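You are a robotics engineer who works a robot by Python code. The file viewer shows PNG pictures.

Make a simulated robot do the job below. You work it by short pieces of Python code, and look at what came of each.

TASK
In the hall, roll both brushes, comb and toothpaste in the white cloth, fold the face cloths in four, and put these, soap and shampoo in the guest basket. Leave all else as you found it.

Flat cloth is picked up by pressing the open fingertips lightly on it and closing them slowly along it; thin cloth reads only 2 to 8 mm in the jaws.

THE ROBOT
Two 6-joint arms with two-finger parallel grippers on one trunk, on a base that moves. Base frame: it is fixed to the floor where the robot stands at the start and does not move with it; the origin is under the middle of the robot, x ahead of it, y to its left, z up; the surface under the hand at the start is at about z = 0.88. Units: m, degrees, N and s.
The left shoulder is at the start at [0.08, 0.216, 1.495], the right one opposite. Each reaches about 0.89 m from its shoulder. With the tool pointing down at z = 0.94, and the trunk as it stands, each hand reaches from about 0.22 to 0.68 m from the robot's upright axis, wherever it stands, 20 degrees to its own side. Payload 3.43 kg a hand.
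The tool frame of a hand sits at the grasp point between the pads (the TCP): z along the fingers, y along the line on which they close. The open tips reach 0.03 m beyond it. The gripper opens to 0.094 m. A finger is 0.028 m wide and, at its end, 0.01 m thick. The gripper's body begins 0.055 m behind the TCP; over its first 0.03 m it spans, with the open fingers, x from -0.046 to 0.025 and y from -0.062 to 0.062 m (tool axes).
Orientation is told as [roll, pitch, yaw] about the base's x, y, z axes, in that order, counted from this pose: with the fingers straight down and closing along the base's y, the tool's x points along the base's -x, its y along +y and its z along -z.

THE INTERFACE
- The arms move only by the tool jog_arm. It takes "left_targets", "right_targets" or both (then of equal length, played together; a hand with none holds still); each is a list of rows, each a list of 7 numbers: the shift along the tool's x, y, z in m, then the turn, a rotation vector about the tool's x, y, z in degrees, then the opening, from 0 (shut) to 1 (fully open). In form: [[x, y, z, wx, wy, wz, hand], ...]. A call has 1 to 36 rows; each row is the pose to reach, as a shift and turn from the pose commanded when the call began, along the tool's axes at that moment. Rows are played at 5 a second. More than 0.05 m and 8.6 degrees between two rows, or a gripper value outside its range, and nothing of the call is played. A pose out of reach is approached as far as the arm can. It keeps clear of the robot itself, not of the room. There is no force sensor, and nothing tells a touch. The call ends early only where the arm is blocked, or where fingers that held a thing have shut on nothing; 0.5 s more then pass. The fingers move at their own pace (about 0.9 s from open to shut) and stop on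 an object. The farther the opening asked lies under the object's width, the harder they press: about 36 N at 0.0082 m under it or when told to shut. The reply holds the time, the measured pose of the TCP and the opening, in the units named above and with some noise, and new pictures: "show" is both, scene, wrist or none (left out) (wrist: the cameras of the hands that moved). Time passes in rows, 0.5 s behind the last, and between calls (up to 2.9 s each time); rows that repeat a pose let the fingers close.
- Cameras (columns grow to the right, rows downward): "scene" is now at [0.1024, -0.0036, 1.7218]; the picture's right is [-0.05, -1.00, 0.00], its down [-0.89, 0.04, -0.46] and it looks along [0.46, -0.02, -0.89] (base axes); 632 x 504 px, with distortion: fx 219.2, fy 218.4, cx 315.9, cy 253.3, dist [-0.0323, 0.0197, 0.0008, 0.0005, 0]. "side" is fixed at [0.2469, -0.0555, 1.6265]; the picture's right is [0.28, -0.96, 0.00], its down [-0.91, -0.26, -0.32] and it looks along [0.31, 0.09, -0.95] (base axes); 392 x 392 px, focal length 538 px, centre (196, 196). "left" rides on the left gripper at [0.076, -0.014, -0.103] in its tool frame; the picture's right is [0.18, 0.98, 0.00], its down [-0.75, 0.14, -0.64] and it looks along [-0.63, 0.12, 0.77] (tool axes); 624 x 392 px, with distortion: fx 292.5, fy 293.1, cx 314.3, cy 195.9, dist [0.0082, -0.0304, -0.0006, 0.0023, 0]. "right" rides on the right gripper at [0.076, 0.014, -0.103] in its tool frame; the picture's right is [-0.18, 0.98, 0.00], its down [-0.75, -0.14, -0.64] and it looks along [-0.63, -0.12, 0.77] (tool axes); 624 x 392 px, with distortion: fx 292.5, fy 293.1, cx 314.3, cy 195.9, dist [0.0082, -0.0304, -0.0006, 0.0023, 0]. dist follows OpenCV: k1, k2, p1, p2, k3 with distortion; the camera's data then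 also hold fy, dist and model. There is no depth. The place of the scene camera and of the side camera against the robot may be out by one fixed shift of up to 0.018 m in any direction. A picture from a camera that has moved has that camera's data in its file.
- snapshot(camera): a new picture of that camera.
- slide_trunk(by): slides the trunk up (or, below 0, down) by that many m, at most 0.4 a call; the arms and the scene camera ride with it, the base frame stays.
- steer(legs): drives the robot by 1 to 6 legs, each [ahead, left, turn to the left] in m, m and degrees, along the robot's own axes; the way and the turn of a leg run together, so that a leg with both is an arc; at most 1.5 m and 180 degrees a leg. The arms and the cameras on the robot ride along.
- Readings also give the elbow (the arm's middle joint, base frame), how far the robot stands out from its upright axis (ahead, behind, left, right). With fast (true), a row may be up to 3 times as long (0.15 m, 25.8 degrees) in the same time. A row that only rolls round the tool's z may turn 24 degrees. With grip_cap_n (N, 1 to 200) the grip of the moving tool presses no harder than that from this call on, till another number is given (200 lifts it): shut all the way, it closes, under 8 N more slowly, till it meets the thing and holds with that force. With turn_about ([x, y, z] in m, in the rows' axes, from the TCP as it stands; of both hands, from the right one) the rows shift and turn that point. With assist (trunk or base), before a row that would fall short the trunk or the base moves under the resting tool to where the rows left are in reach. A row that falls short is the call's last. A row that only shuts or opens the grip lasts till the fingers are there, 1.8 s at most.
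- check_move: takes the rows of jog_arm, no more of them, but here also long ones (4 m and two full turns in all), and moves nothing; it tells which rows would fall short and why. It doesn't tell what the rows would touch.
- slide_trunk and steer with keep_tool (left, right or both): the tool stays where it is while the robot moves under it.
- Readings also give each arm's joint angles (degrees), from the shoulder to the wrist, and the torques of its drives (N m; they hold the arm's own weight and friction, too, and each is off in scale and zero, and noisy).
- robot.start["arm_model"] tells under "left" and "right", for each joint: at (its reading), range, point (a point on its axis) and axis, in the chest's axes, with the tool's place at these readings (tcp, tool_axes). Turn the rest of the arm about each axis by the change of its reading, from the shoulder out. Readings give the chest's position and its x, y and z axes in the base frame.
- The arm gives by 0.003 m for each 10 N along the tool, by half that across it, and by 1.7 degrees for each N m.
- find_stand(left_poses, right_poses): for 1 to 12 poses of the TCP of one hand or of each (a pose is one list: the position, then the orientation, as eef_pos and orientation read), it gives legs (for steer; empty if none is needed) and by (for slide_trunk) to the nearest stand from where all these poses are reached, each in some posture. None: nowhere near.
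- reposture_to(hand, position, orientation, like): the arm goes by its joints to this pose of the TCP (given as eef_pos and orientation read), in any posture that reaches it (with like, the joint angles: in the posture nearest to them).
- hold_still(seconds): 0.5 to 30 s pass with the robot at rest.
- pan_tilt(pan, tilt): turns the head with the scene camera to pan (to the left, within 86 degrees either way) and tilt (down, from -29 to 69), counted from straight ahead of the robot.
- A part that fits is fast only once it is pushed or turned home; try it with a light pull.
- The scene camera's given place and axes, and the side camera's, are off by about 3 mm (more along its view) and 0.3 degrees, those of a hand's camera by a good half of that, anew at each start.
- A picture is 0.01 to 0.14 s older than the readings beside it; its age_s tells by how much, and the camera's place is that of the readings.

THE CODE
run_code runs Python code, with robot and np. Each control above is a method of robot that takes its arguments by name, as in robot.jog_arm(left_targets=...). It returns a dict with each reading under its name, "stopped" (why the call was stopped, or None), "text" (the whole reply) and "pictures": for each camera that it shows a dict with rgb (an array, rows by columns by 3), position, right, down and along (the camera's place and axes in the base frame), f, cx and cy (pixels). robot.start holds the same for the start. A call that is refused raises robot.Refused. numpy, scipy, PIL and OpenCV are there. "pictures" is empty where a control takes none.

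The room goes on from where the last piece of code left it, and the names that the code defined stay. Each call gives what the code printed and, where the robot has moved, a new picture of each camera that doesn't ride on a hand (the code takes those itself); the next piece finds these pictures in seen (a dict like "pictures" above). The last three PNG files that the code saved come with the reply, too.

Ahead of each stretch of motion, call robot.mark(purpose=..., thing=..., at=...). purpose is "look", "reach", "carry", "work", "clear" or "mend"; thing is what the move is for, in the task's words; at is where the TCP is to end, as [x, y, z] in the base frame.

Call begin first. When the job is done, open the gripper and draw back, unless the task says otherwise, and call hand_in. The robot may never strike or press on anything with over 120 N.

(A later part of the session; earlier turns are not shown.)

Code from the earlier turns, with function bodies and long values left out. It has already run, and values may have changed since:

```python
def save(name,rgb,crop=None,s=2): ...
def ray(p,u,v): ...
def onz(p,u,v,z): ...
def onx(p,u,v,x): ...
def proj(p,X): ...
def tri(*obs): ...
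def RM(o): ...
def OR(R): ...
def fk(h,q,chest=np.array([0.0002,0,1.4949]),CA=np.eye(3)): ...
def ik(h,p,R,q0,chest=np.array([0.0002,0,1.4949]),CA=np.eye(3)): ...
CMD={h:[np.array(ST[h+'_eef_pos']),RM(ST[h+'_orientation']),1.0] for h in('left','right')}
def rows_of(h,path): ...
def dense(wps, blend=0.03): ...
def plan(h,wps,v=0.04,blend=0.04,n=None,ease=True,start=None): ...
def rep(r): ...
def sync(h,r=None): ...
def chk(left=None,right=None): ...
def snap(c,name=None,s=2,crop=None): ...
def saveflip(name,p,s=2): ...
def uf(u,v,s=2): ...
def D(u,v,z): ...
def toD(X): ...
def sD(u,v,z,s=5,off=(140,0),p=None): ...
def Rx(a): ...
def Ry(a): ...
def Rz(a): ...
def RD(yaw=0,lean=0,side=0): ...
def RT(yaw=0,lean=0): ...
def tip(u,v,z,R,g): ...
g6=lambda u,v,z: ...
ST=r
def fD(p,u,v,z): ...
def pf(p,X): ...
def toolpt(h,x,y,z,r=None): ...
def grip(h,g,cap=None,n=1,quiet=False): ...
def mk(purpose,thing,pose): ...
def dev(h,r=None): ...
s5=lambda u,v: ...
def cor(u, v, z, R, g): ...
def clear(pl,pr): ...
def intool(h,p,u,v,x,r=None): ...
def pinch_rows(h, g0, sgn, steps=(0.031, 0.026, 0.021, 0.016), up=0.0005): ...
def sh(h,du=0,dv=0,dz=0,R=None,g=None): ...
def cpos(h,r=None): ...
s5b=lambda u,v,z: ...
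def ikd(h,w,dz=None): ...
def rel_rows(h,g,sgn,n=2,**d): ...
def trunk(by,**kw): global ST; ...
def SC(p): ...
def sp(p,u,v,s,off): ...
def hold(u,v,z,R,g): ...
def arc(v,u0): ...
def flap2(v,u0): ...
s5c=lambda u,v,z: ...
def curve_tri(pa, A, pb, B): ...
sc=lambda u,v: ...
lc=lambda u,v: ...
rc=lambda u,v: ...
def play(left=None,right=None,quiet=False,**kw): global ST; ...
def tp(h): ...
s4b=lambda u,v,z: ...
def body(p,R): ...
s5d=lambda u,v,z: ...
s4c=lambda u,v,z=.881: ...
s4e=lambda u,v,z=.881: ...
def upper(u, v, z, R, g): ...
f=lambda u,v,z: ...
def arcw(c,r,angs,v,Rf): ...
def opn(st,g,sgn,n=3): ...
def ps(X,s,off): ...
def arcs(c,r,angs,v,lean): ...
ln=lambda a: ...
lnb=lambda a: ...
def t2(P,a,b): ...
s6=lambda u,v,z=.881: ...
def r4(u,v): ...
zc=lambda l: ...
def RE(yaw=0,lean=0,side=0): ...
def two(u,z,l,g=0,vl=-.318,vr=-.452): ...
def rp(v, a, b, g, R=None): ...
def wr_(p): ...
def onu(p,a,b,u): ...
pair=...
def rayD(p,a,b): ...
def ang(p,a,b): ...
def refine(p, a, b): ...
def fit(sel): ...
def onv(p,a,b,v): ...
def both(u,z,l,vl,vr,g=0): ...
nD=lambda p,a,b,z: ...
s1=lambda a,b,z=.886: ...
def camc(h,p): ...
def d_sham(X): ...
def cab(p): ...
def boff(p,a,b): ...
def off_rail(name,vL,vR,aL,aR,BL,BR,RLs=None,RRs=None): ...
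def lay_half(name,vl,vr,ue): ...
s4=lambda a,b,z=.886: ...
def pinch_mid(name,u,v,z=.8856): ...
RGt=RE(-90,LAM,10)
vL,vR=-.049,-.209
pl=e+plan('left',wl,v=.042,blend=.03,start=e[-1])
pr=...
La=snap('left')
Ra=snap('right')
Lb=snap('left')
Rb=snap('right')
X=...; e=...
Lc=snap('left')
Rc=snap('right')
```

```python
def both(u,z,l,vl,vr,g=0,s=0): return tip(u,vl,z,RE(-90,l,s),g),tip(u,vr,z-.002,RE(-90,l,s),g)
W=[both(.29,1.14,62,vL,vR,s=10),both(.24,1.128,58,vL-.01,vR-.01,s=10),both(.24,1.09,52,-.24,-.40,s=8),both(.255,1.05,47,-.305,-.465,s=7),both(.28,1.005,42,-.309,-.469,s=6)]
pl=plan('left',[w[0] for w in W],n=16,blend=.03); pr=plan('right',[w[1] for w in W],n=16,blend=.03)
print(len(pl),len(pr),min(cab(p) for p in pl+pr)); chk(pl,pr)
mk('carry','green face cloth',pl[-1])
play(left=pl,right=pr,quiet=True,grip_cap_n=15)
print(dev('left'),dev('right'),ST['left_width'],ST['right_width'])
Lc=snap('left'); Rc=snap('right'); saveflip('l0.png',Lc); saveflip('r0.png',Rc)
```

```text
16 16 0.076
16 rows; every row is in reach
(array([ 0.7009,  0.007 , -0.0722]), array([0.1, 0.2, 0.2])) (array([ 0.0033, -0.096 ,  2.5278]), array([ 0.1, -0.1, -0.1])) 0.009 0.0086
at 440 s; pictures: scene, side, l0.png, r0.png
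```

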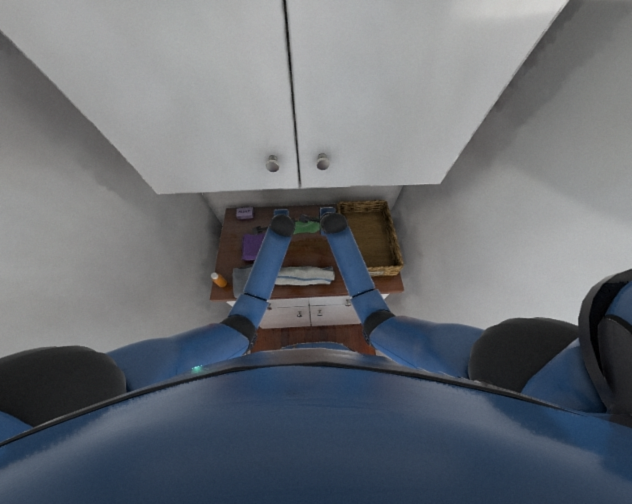

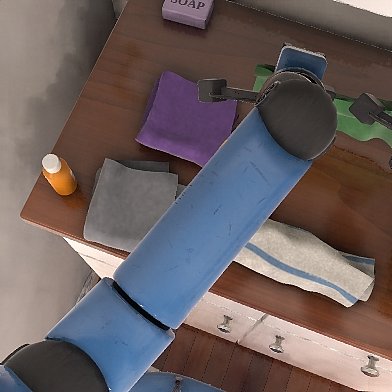

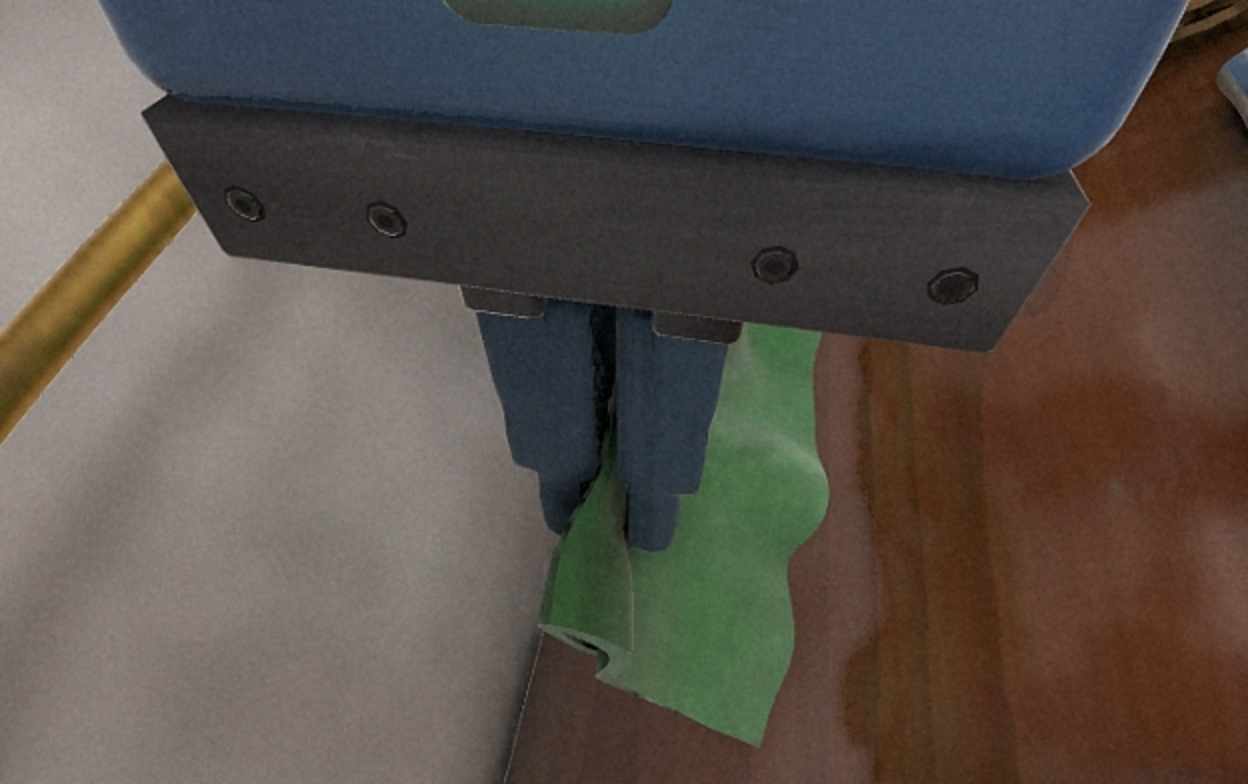

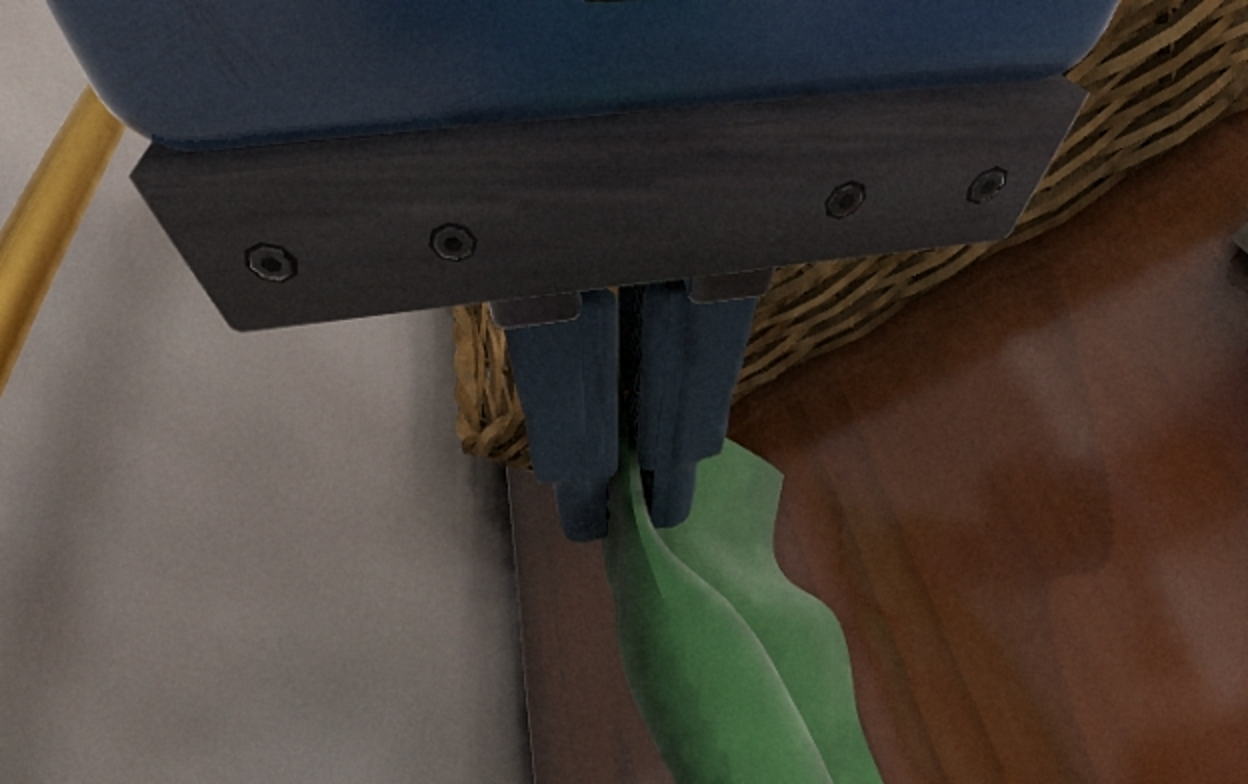

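```python
vl,vr,ue=-.309,-.469,.186
W=[both(ue+.096,.978,41,vl,vr,s=6),both(ue+.063,.943,40,vl,vr,s=6),both(ue+.023,.91,38,vl,vr,s=6),both(ue,.898,38,vl,vr,s=6)]
pl=plan('left',[w[0] for w in W],n=10,blend=.015); pr=plan('right',[w[1] for w in W],n=10,blend=.015)
print(min(body(*p[:2])[:,1].min() for p in pr))
mk('carry','green face cloth',pl[-1])
play(left=pl,right=pr,quiet=True)
print(dev('left'),dev('right'),ST['left_width'],ST['right_width'])
mk('clear','green face cloth',sh('left',du=-.03,dz=.04))
grip(['left','right'],.024,n=1,quiet=True,cap=25)
Lc=snap('left'); saveflip('l1.png',Lc)
el=[tip(ue-.012,vl,.904,RE(-90,38,6),.025),tip(ue-.028,vl,.914,RE(-90,38,6),.025)]
er=[tip(ue-.012,vr,.902,RE(-90,38,6),.025),tip(ue-.028,vr,.912,RE(-90,38,6),.025)]
wl=[tip(.147,-.315,.945,RE(-84,34,4),.035),tip(.195,-.385,.965,RE(0,0),.062)]
wr=[tip(.14,-.472,.965,RE(-90,39,5),.03),tip(.12,-.54,1.02,RE(-90,34,8),.05),tip(.10,-.60,1.03,RE(-90,28,10),.07)]
pl=el+plan('left',wl,v=.04,blend=.015,start=el[-1]); pr=er+plan('right',wr,n=8,blend=.02,start=er[-1])
print(len(pl),clear(pl,pr).min())
mk('reach','green face cloth',pl[-1])
play(left=pl,right=pr,quiet=True)
Lc=snap('left'); save('l0.png',Lc['rgb']); S3=snap('side'); save('side.png',S3['rgb'],(200,60,392,310),4)
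```

```text
-0.527
(array([ 0.3112,  0.4506, -0.0108]), array([ 0.1,  0.1, -0.2])) (array([-0.5387,  1.0382,  1.6892]), array([ 0.3, -0.1, -0.2])) 0.009 0.0086
17 0.049
at 447 s; pictures: scene, side, l1.png, l0.png, side.png
```

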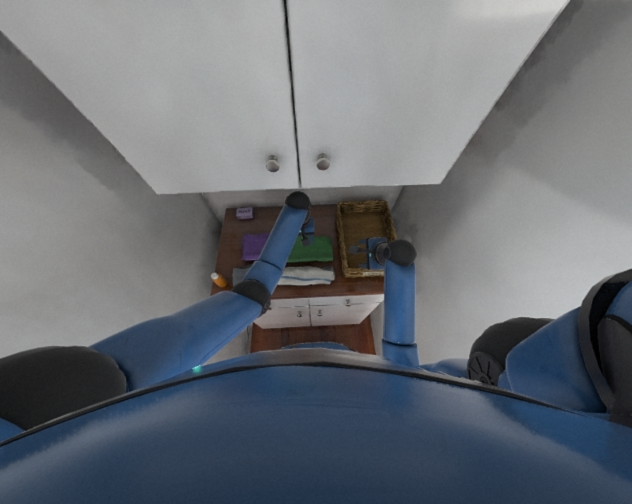

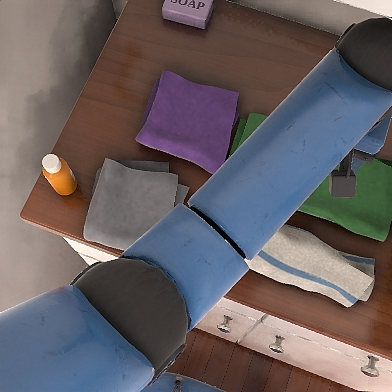

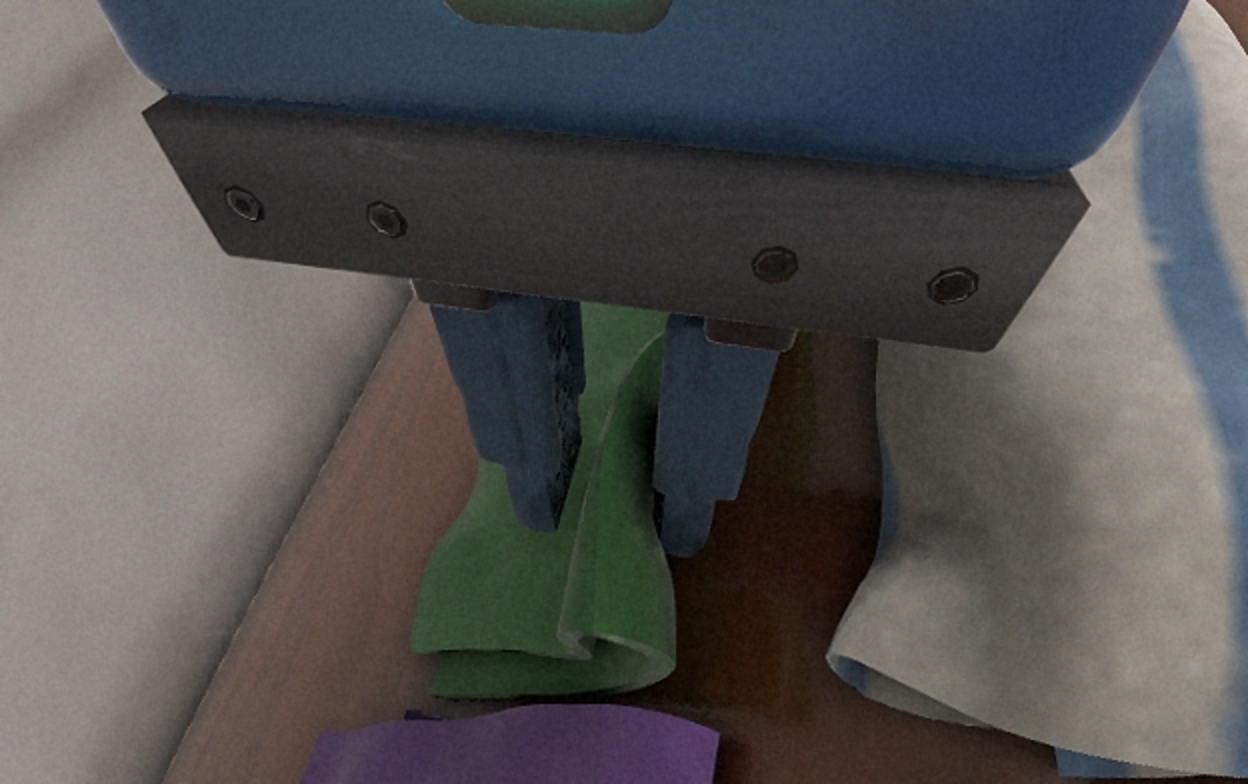

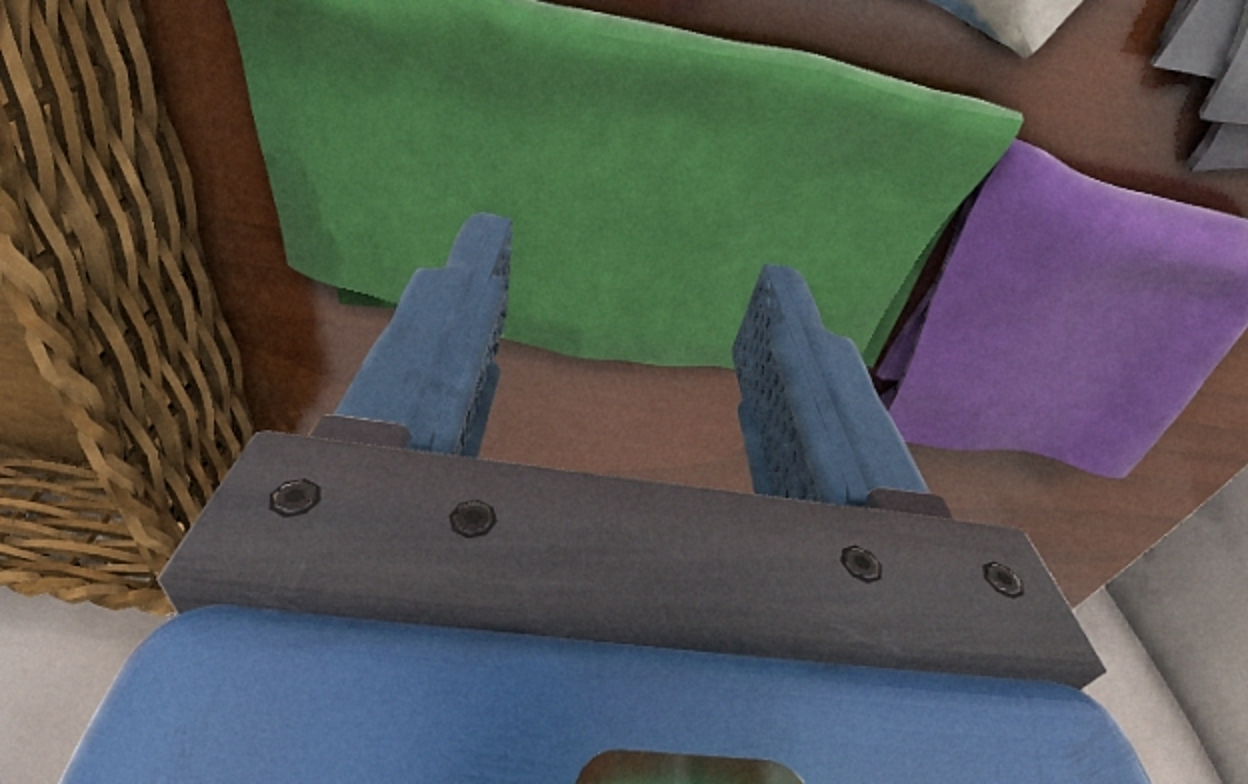

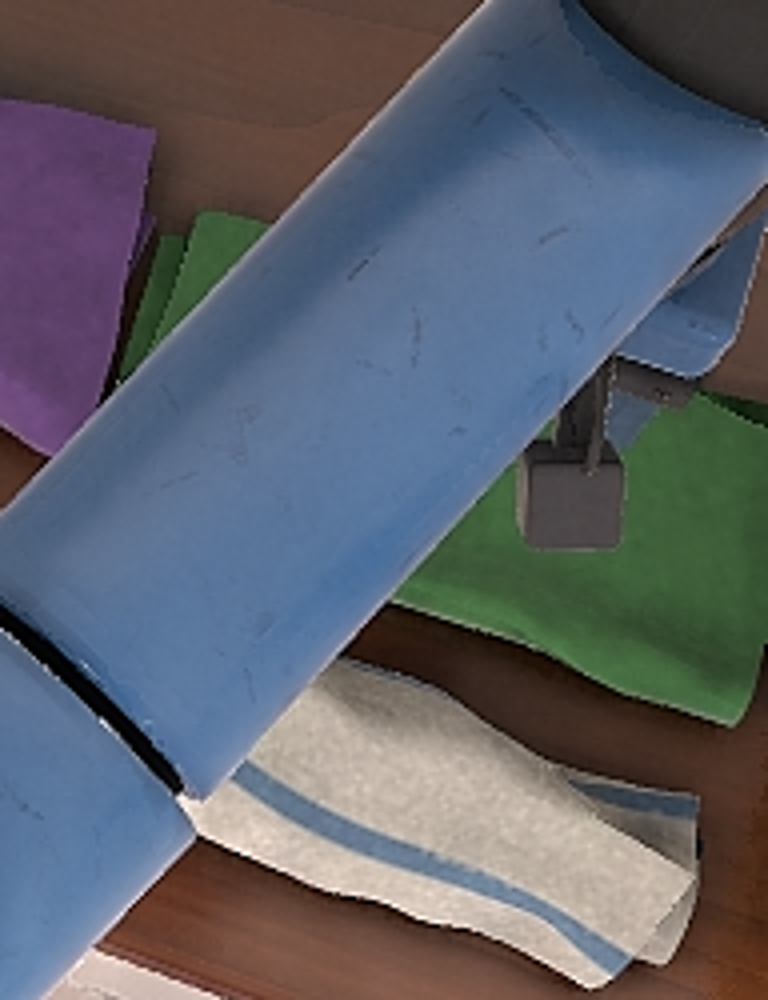

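```python
S3=snap('side'); SCN=snap('scene'); Lc=snap('left')
save('a_side.png',S3['rgb'],None,3) if False else None
```

```text
at 447 s; pictures: none, as the robot has not moved
```

```python
save('a_side.png',S3['rgb'],None,3); save('a_scene.png',SCN['rgb'],(120,40,520,340),3); save('a_left.png',Lc['rgb'],None,2)
rep(ST)
print(tp('left'),tp('right'))
```

```text
left [0.5576, -0.1447, 0.9944] [0.2, 0.2, -4.4] w 0.0608 q [-23.1, 27.1, 0.0, 69.6, -0.1, -97.0, 22.8] tq [-1.17, 16.39, 0.63, 9.69, -0.1, 0.14, 0.0]
right [0.4303, -0.3552, 1.0571] [28.6, 9.0, -89.5] w 0.0698 q [5.6, -11.6, 0.0, 125.0, 12.8, -86.3, 84.3] tq [-0.08, 7.78, -0.43, 5.13, 0.14, 0.24, -0.13]
t 446.6 stopped None chest [0.0025, -0.1178, 1.505]
[ 0.195 -0.385  0.965] [ 0.1  -0.6   1.03]
at 447 s; pictures: a_side.png, a_scene.png, a_left.png
```

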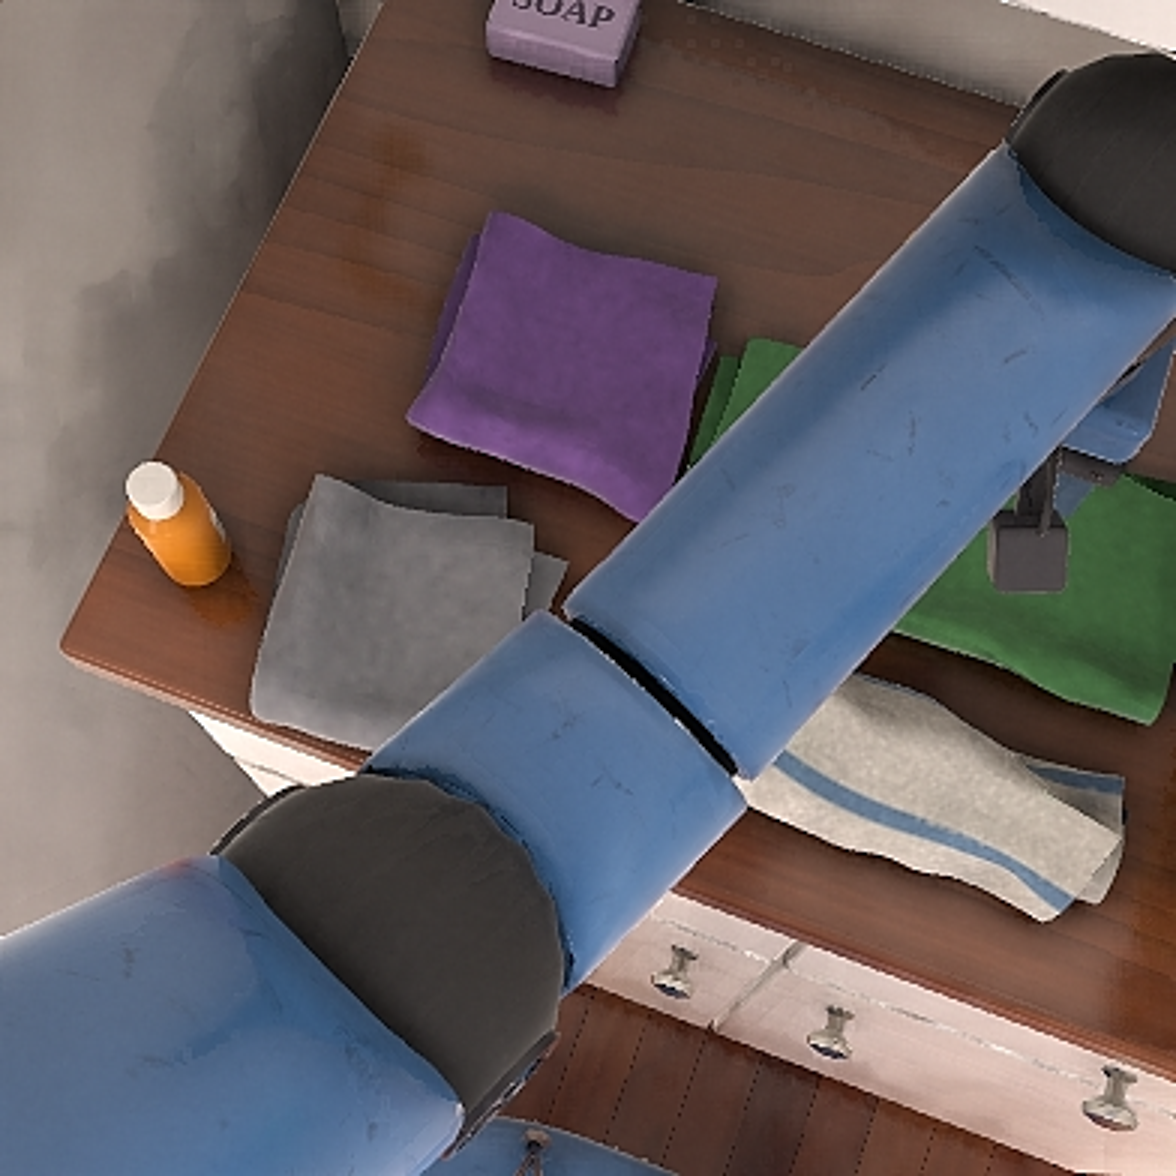

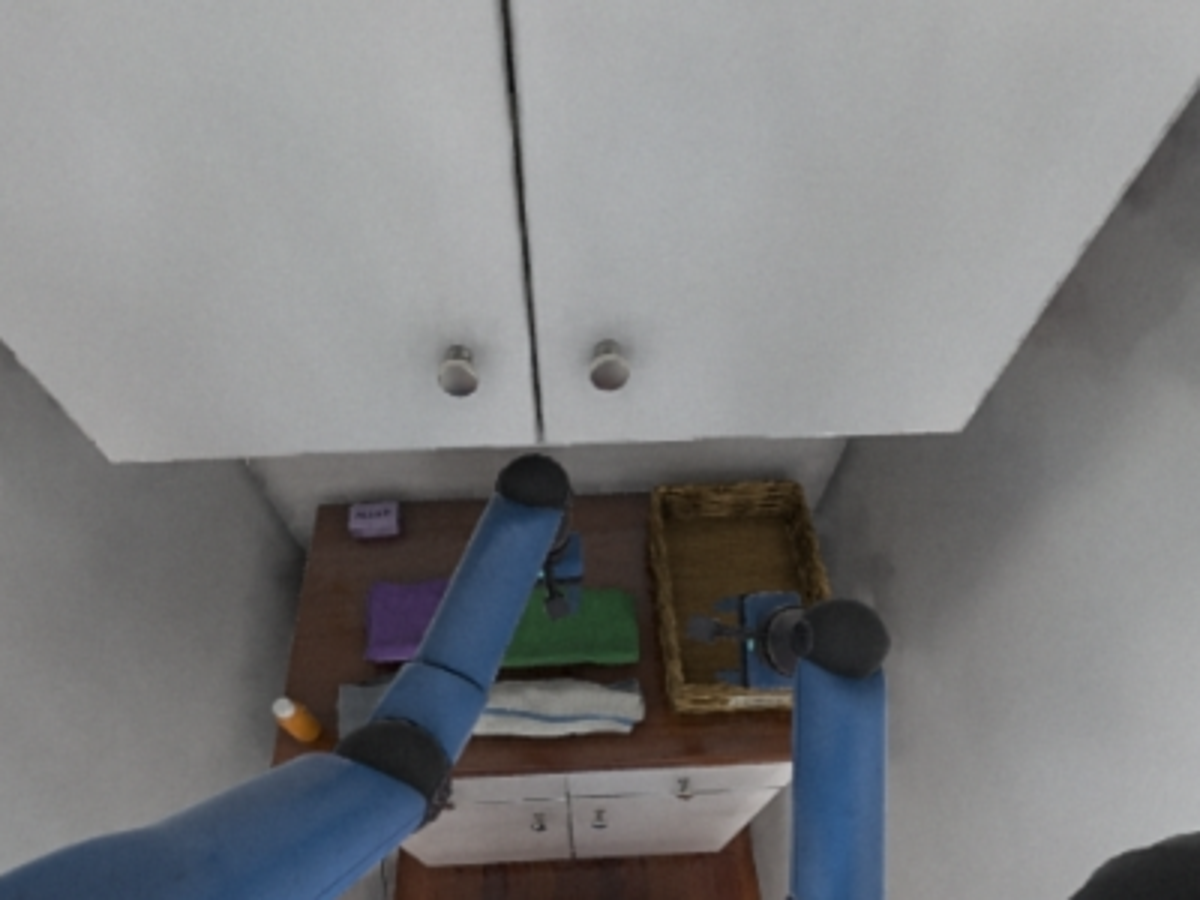

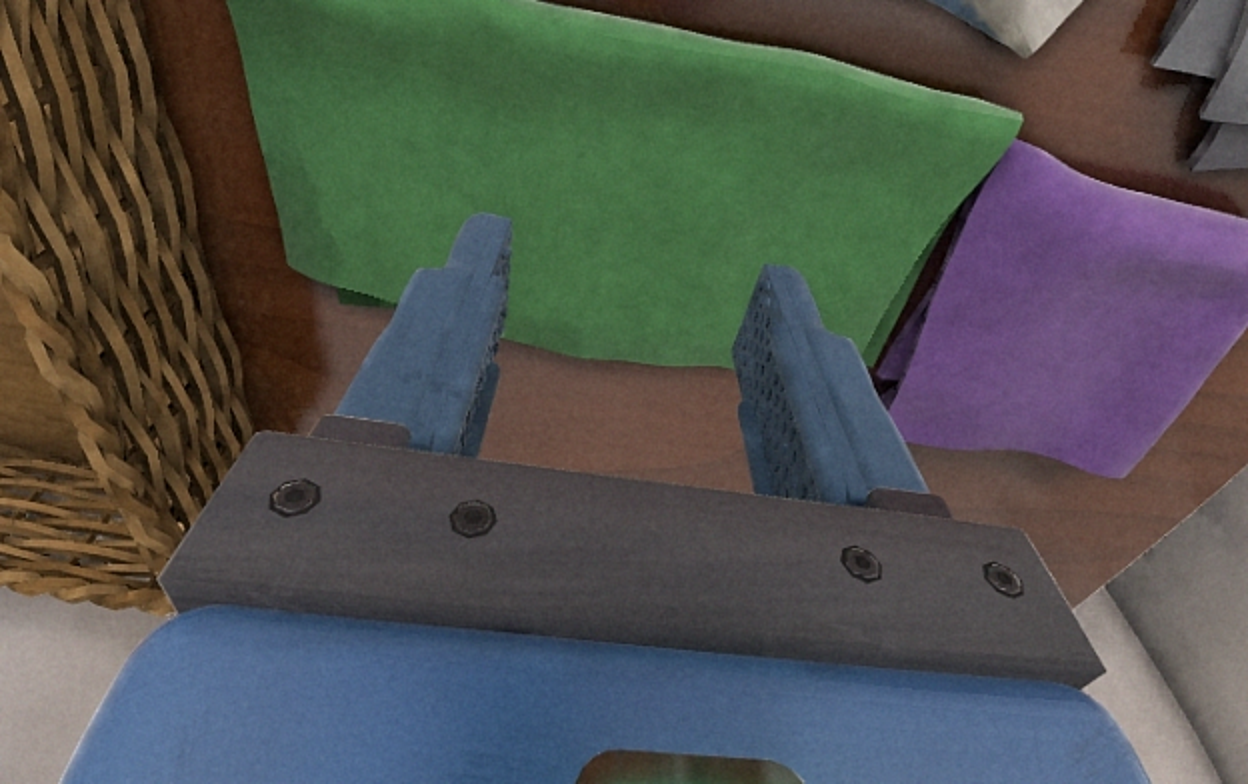

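```python
for nm,(a,b,z) in dict(near_left=(1022,116,.892),far_right_top=(289,263,.887),far_right_bot=(340,303,.882),right_edge=(232,5,.89),fold_mid=(680,28,.895),fold_mid2=(560,3,.895),far_mid=(620,362,.887),far_mid2=(500,338,.887),left_top=(866,362,.887),left_bot=(880,362,.883),left_mid=(975,195,.888),roll_corner=(1028,55,.89),purple_near=(1018,141,.9)).items():
    print(nm,nD(Lc,a,b,z))
for nm,(a,b,z) in dict(far_left_top=(750,338,.887),far_left_bot=(722,357,.883),near_right=(1152,722,.892),fold=(1000,668,.895),fold2=(890,632,.895)).items():
    print(nm,toD(onz(*sp(S3,a,b,3,(0,0)),z)).round(4))
```

```text
near_left [ 0.1493 -0.2626  0.892 ]
far_right_top [ 0.2513 -0.5114  0.887 ]
far_right_bot [ 0.2701 -0.496   0.882 ]
right_edge [ 0.163  -0.5128  0.89  ]
fold_mid [ 0.1456 -0.3792  0.895 ]
fold_mid2 [ 0.1457 -0.4149  0.895 ]
far_mid [ 0.2757 -0.3744  0.887 ]
far_mid2 [ 0.2723 -0.4278  0.887 ]
left_top [ 0.2562 -0.2664  0.887 ]
left_bot [ 0.2576 -0.2575  0.883 ]
left_mid [ 0.1777 -0.2609  0.888 ]
roll_corner [ 0.1327 -0.2699  0.89  ]
purple_near [ 0.1554 -0.2647  0.9   ]
far_left_top [ 0.2705 -0.268   0.887 ]
far_left_bot [ 0.2573 -0.2578  0.883 ]
near_right [ 0.1433 -0.5083  0.892 ]
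fold [ 0.1428 -0.4342  0.895 ]
fold2 [ 0.1417 -0.3805  0.895 ]
at 447 s; pictures: none, as the robot has not moved
```

```python
pinch_mid('green face cloth',.204,-.383,.8856)
Lc=snap('left','a_left.png'); S3=snap('side'); save('a_side.png',S3['rgb'],(160,100,392,350),4)
```

```text
(array([ 0.795 , -0.0229,  1.3   ]), array([ 0.1,  0.1, -0.2])) 0.0125
at 452 s; pictures: scene, side, a_left.png, a_side.png
```

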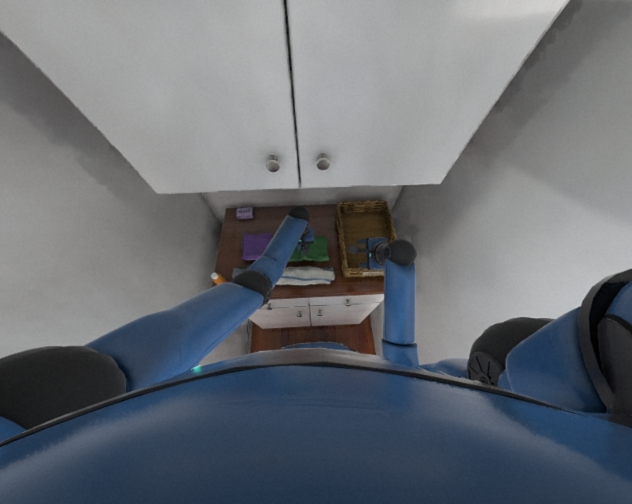

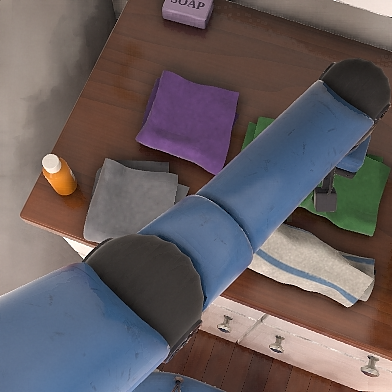

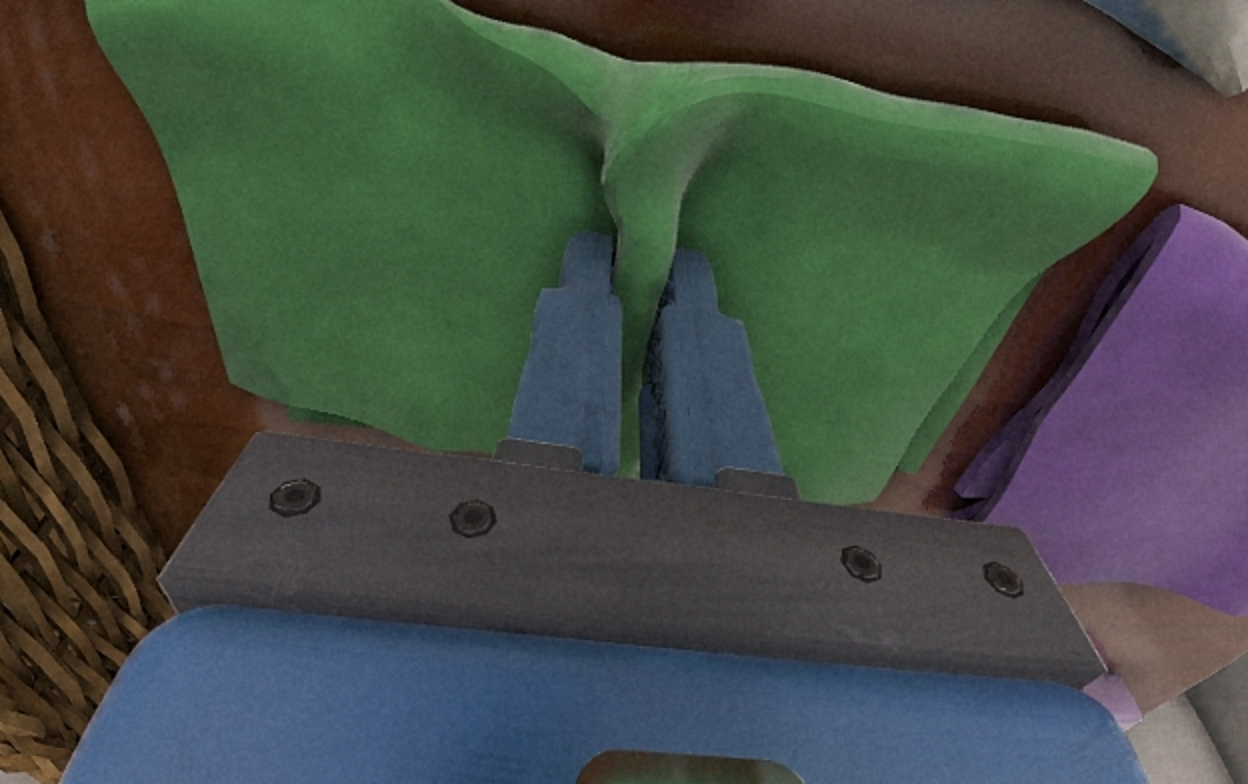

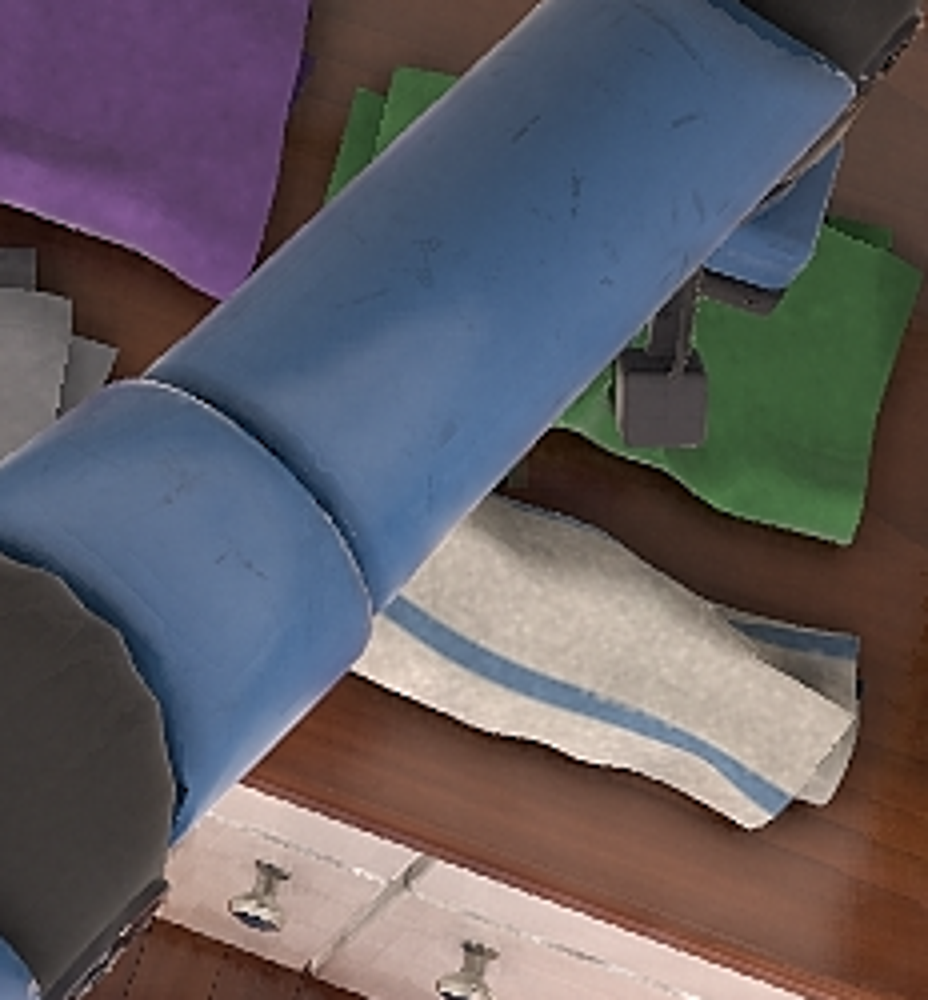

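```python
w=[tip(.202,-.383,.94,RE(0,3),0),tip(.205,-.383,1.0,RE(0,10),0),tip(.215,-.38,1.015,RE(-25,15),0),tip(.305,-.375,1.0,RE(-90,33),0)]
rows=plan('left',w,v=.03,blend=.03)
print(len(rows),[cab(p) for p in rows]); print(clear(rows,[CMD['right']]))
print(chk(rows,None))
```

```text
23 [0.16, 0.132, 0.103, 0.075, 0.063, 0.061, 0.059, 0.057, 0.056, 0.057, 0.059, 0.062, 0.065, 0.068, 0.071, 0.074, 0.078, 0.082, 0.086, 0.089, 0.093, 0.097, 0.098]
[0.182 0.181 0.171 0.165 0.164 0.166 0.167 0.167 0.168 0.17  0.169 0.17  0.171 0.172 0.175 0.178 0.182 0.187 0.193 0.199 0.206 0.213 0.215]
23 rows; every row is in reach
None
at 452 s; pictures: scene, side
```

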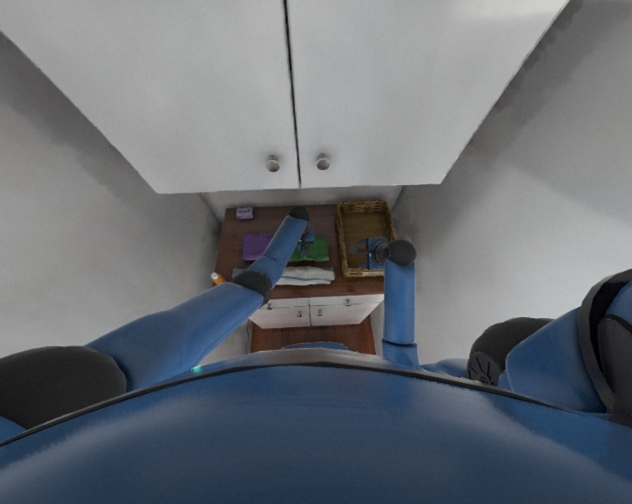

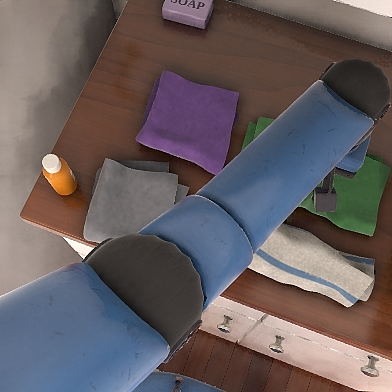

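```python
w=[tip(.202,-.383,.94,RE(0,4),0),tip(.203,-.383,.998,RE(0,13),0),tip(.215,-.38,1.005,RE(-25,19),0),tip(.305,-.375,.998,RE(-90,33),0)]
rows=plan('left',w,v=.032,blend=.03)
print(len(rows),min(cab(p) for p in rows))
mk('work','green face cloth',w[-1])
play(left=rows)
Lc=snap('left','a_left.png'); S3=snap('side'); save('a_side.png',S3['rgb'],(160,60,392,310),4)
Rc=snap('right','a_right.png')
```

```text
22 0.071
left [0.6516, -0.1413, 1.022] [32.9, 0.1, -94.2] w 0.0086 q [-22.8, 23.2, 0.0, 74.8, -13.2, -67.8, -65.6] tq [-0.96, 16.75, 0.59, 10.17, -0.55, 0.67, -0.05]
right [0.4305, -0.3552, 1.0573] [28.6, 9.0, -89.5] w 0.0698 q [5.6, -11.5, 0.0, 125.0, 12.8, -86.3, 84.4] tq [0.04, 7.5, -0.29, 5.19, 0.12, 0.24, -0.14]
t 457.1 stopped None chest [0.0025, -0.1177, 1.505]
at 457 s; pictures: scene, side, a_left.png, a_side.png, a_right.png
```

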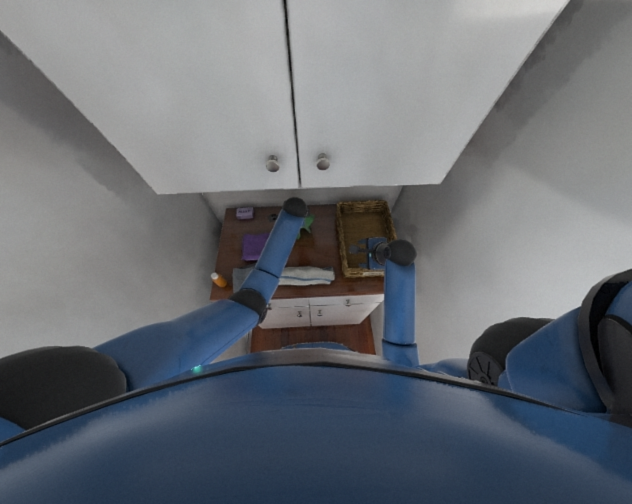

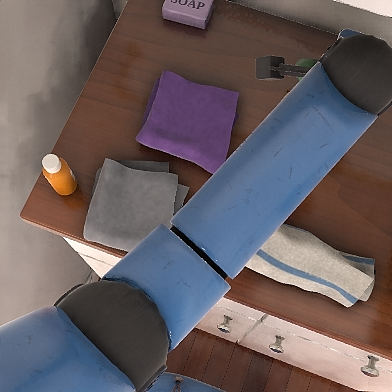

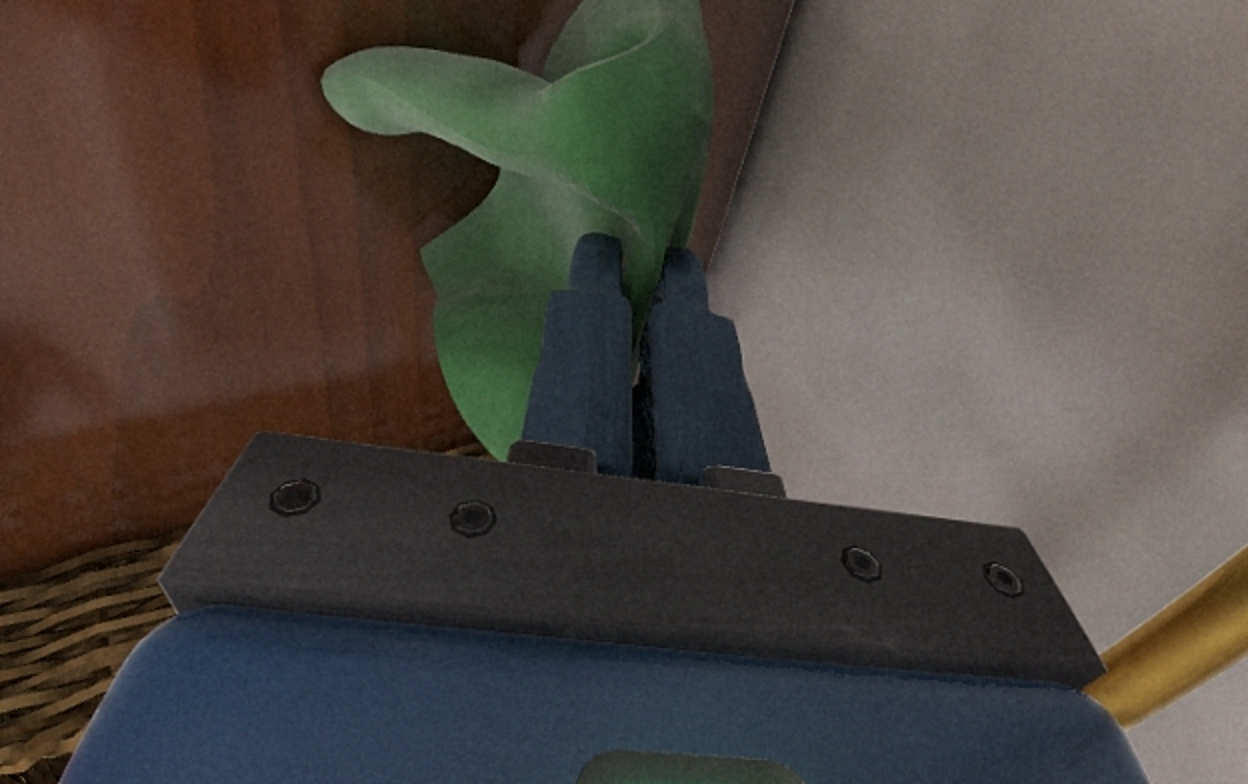

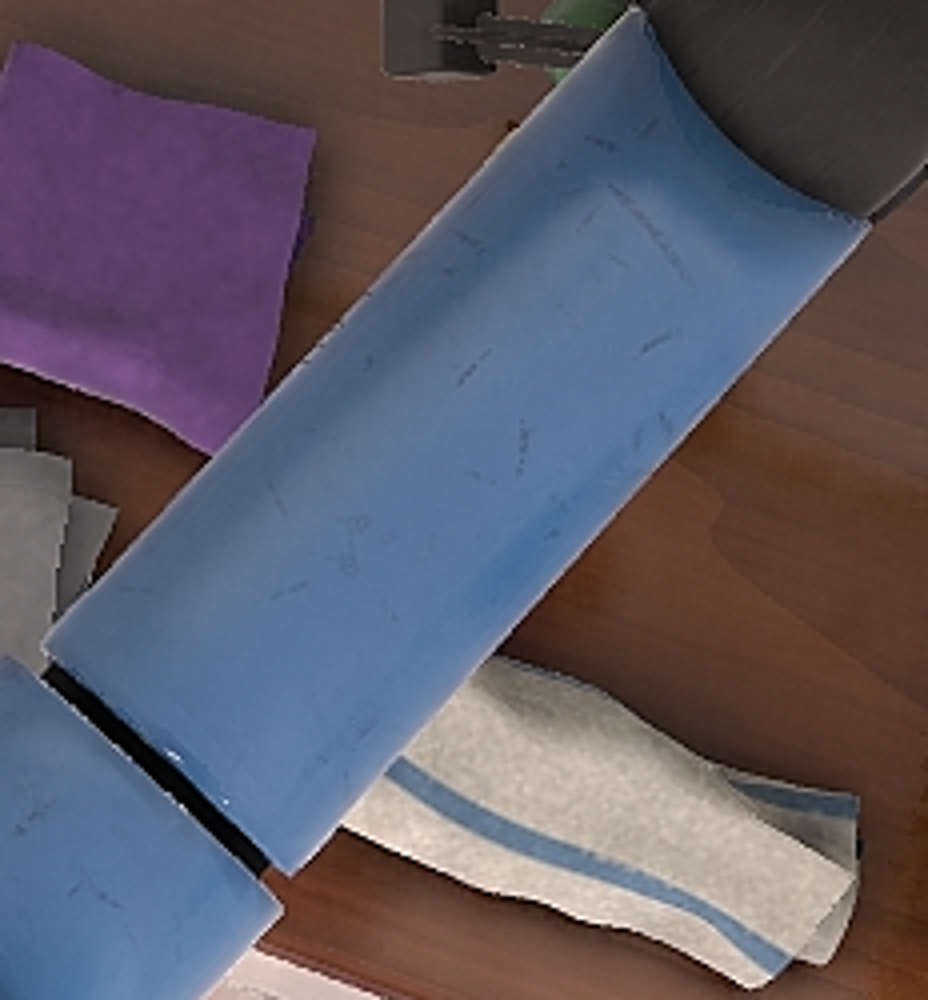

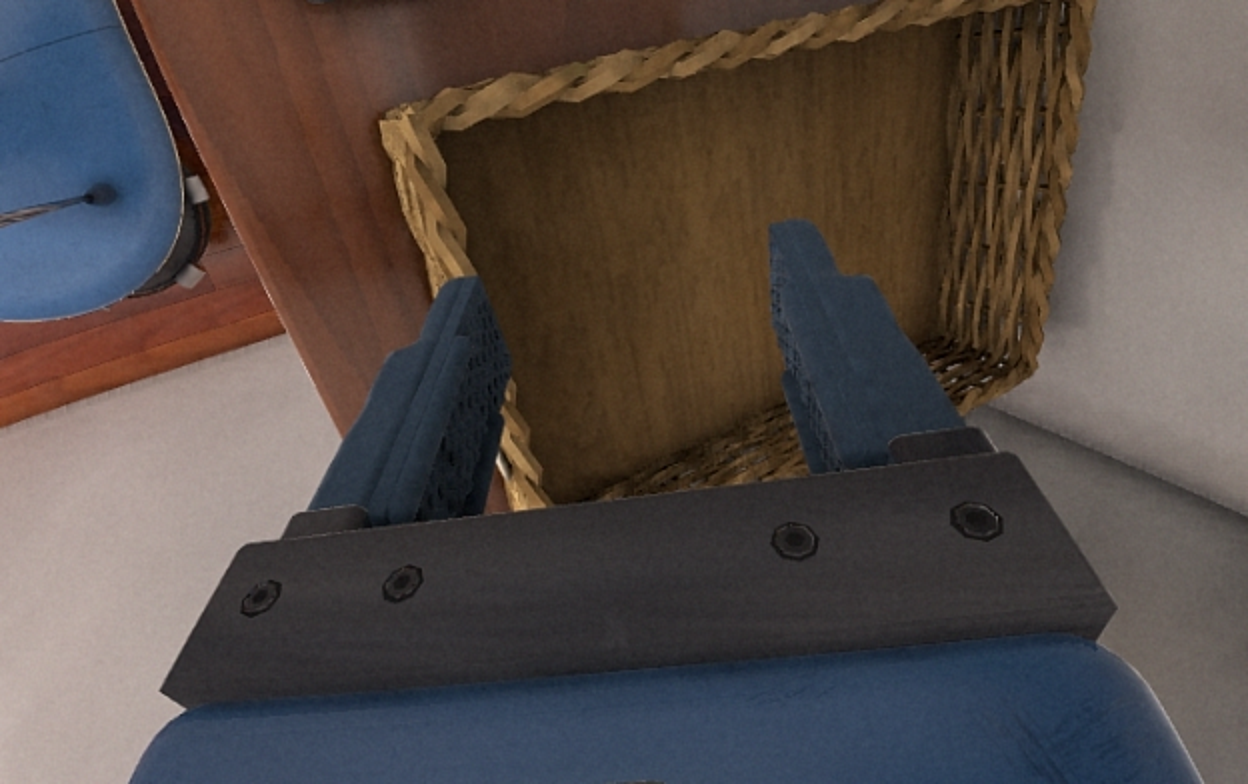

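```python
ims=[snap('scene')['rgb'].astype(float) for _ in range(6)]
m=np.mean(ims,0); m=np.clip((m/255)**.7*255*1.2,0,255)
save('a_scene.png',m,(265,190,345,260),12)
ims=[snap('left')['rgb'].astype(float) for _ in range(4)]
m=np.mean(ims,0); m=np.clip((m/255)**.7*255*1.2,0,255)
save('a_left.png',m,(140,0,400,250),4)
```

```text
at 457 s; pictures: a_scene.png, a_left.png
```

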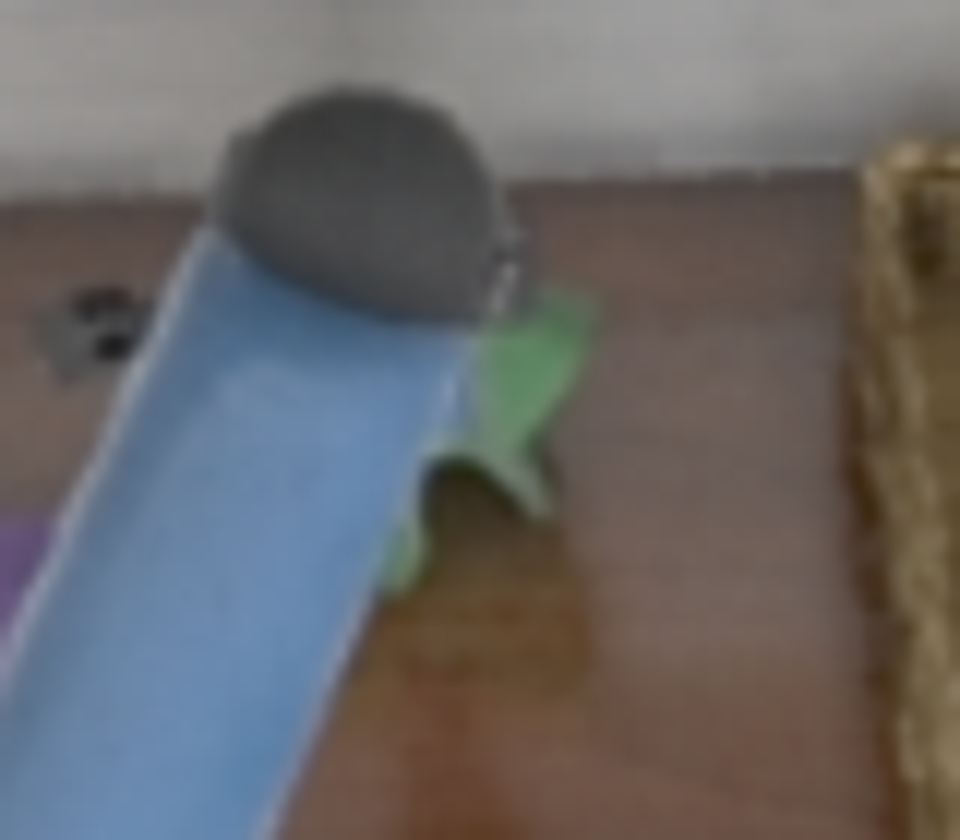

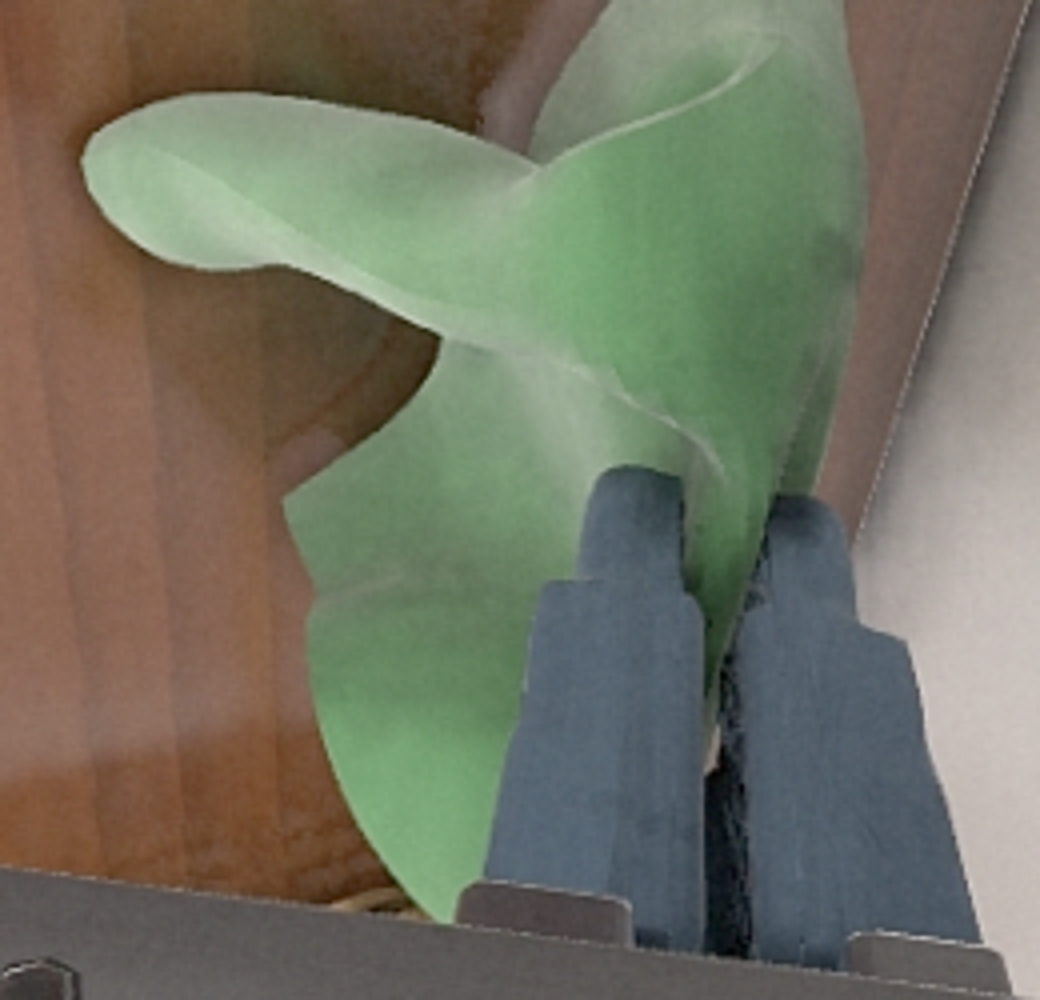

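```python
SCN=snap('scene'); Lc=snap('left'); S3=snap('side')
def T(*obs):
    r=tri(*obs) if True else None
    return r
try:
    print(tri([sp(SCN,548,515,12,(265,190)),(Lc,420/2-.25,250/2-.25)]))
except Exception as e: print(e)
```

```text
not enough values to unpack (expected 3, got 2)
at 457 s; pictures: none, as the robot has not moved
```

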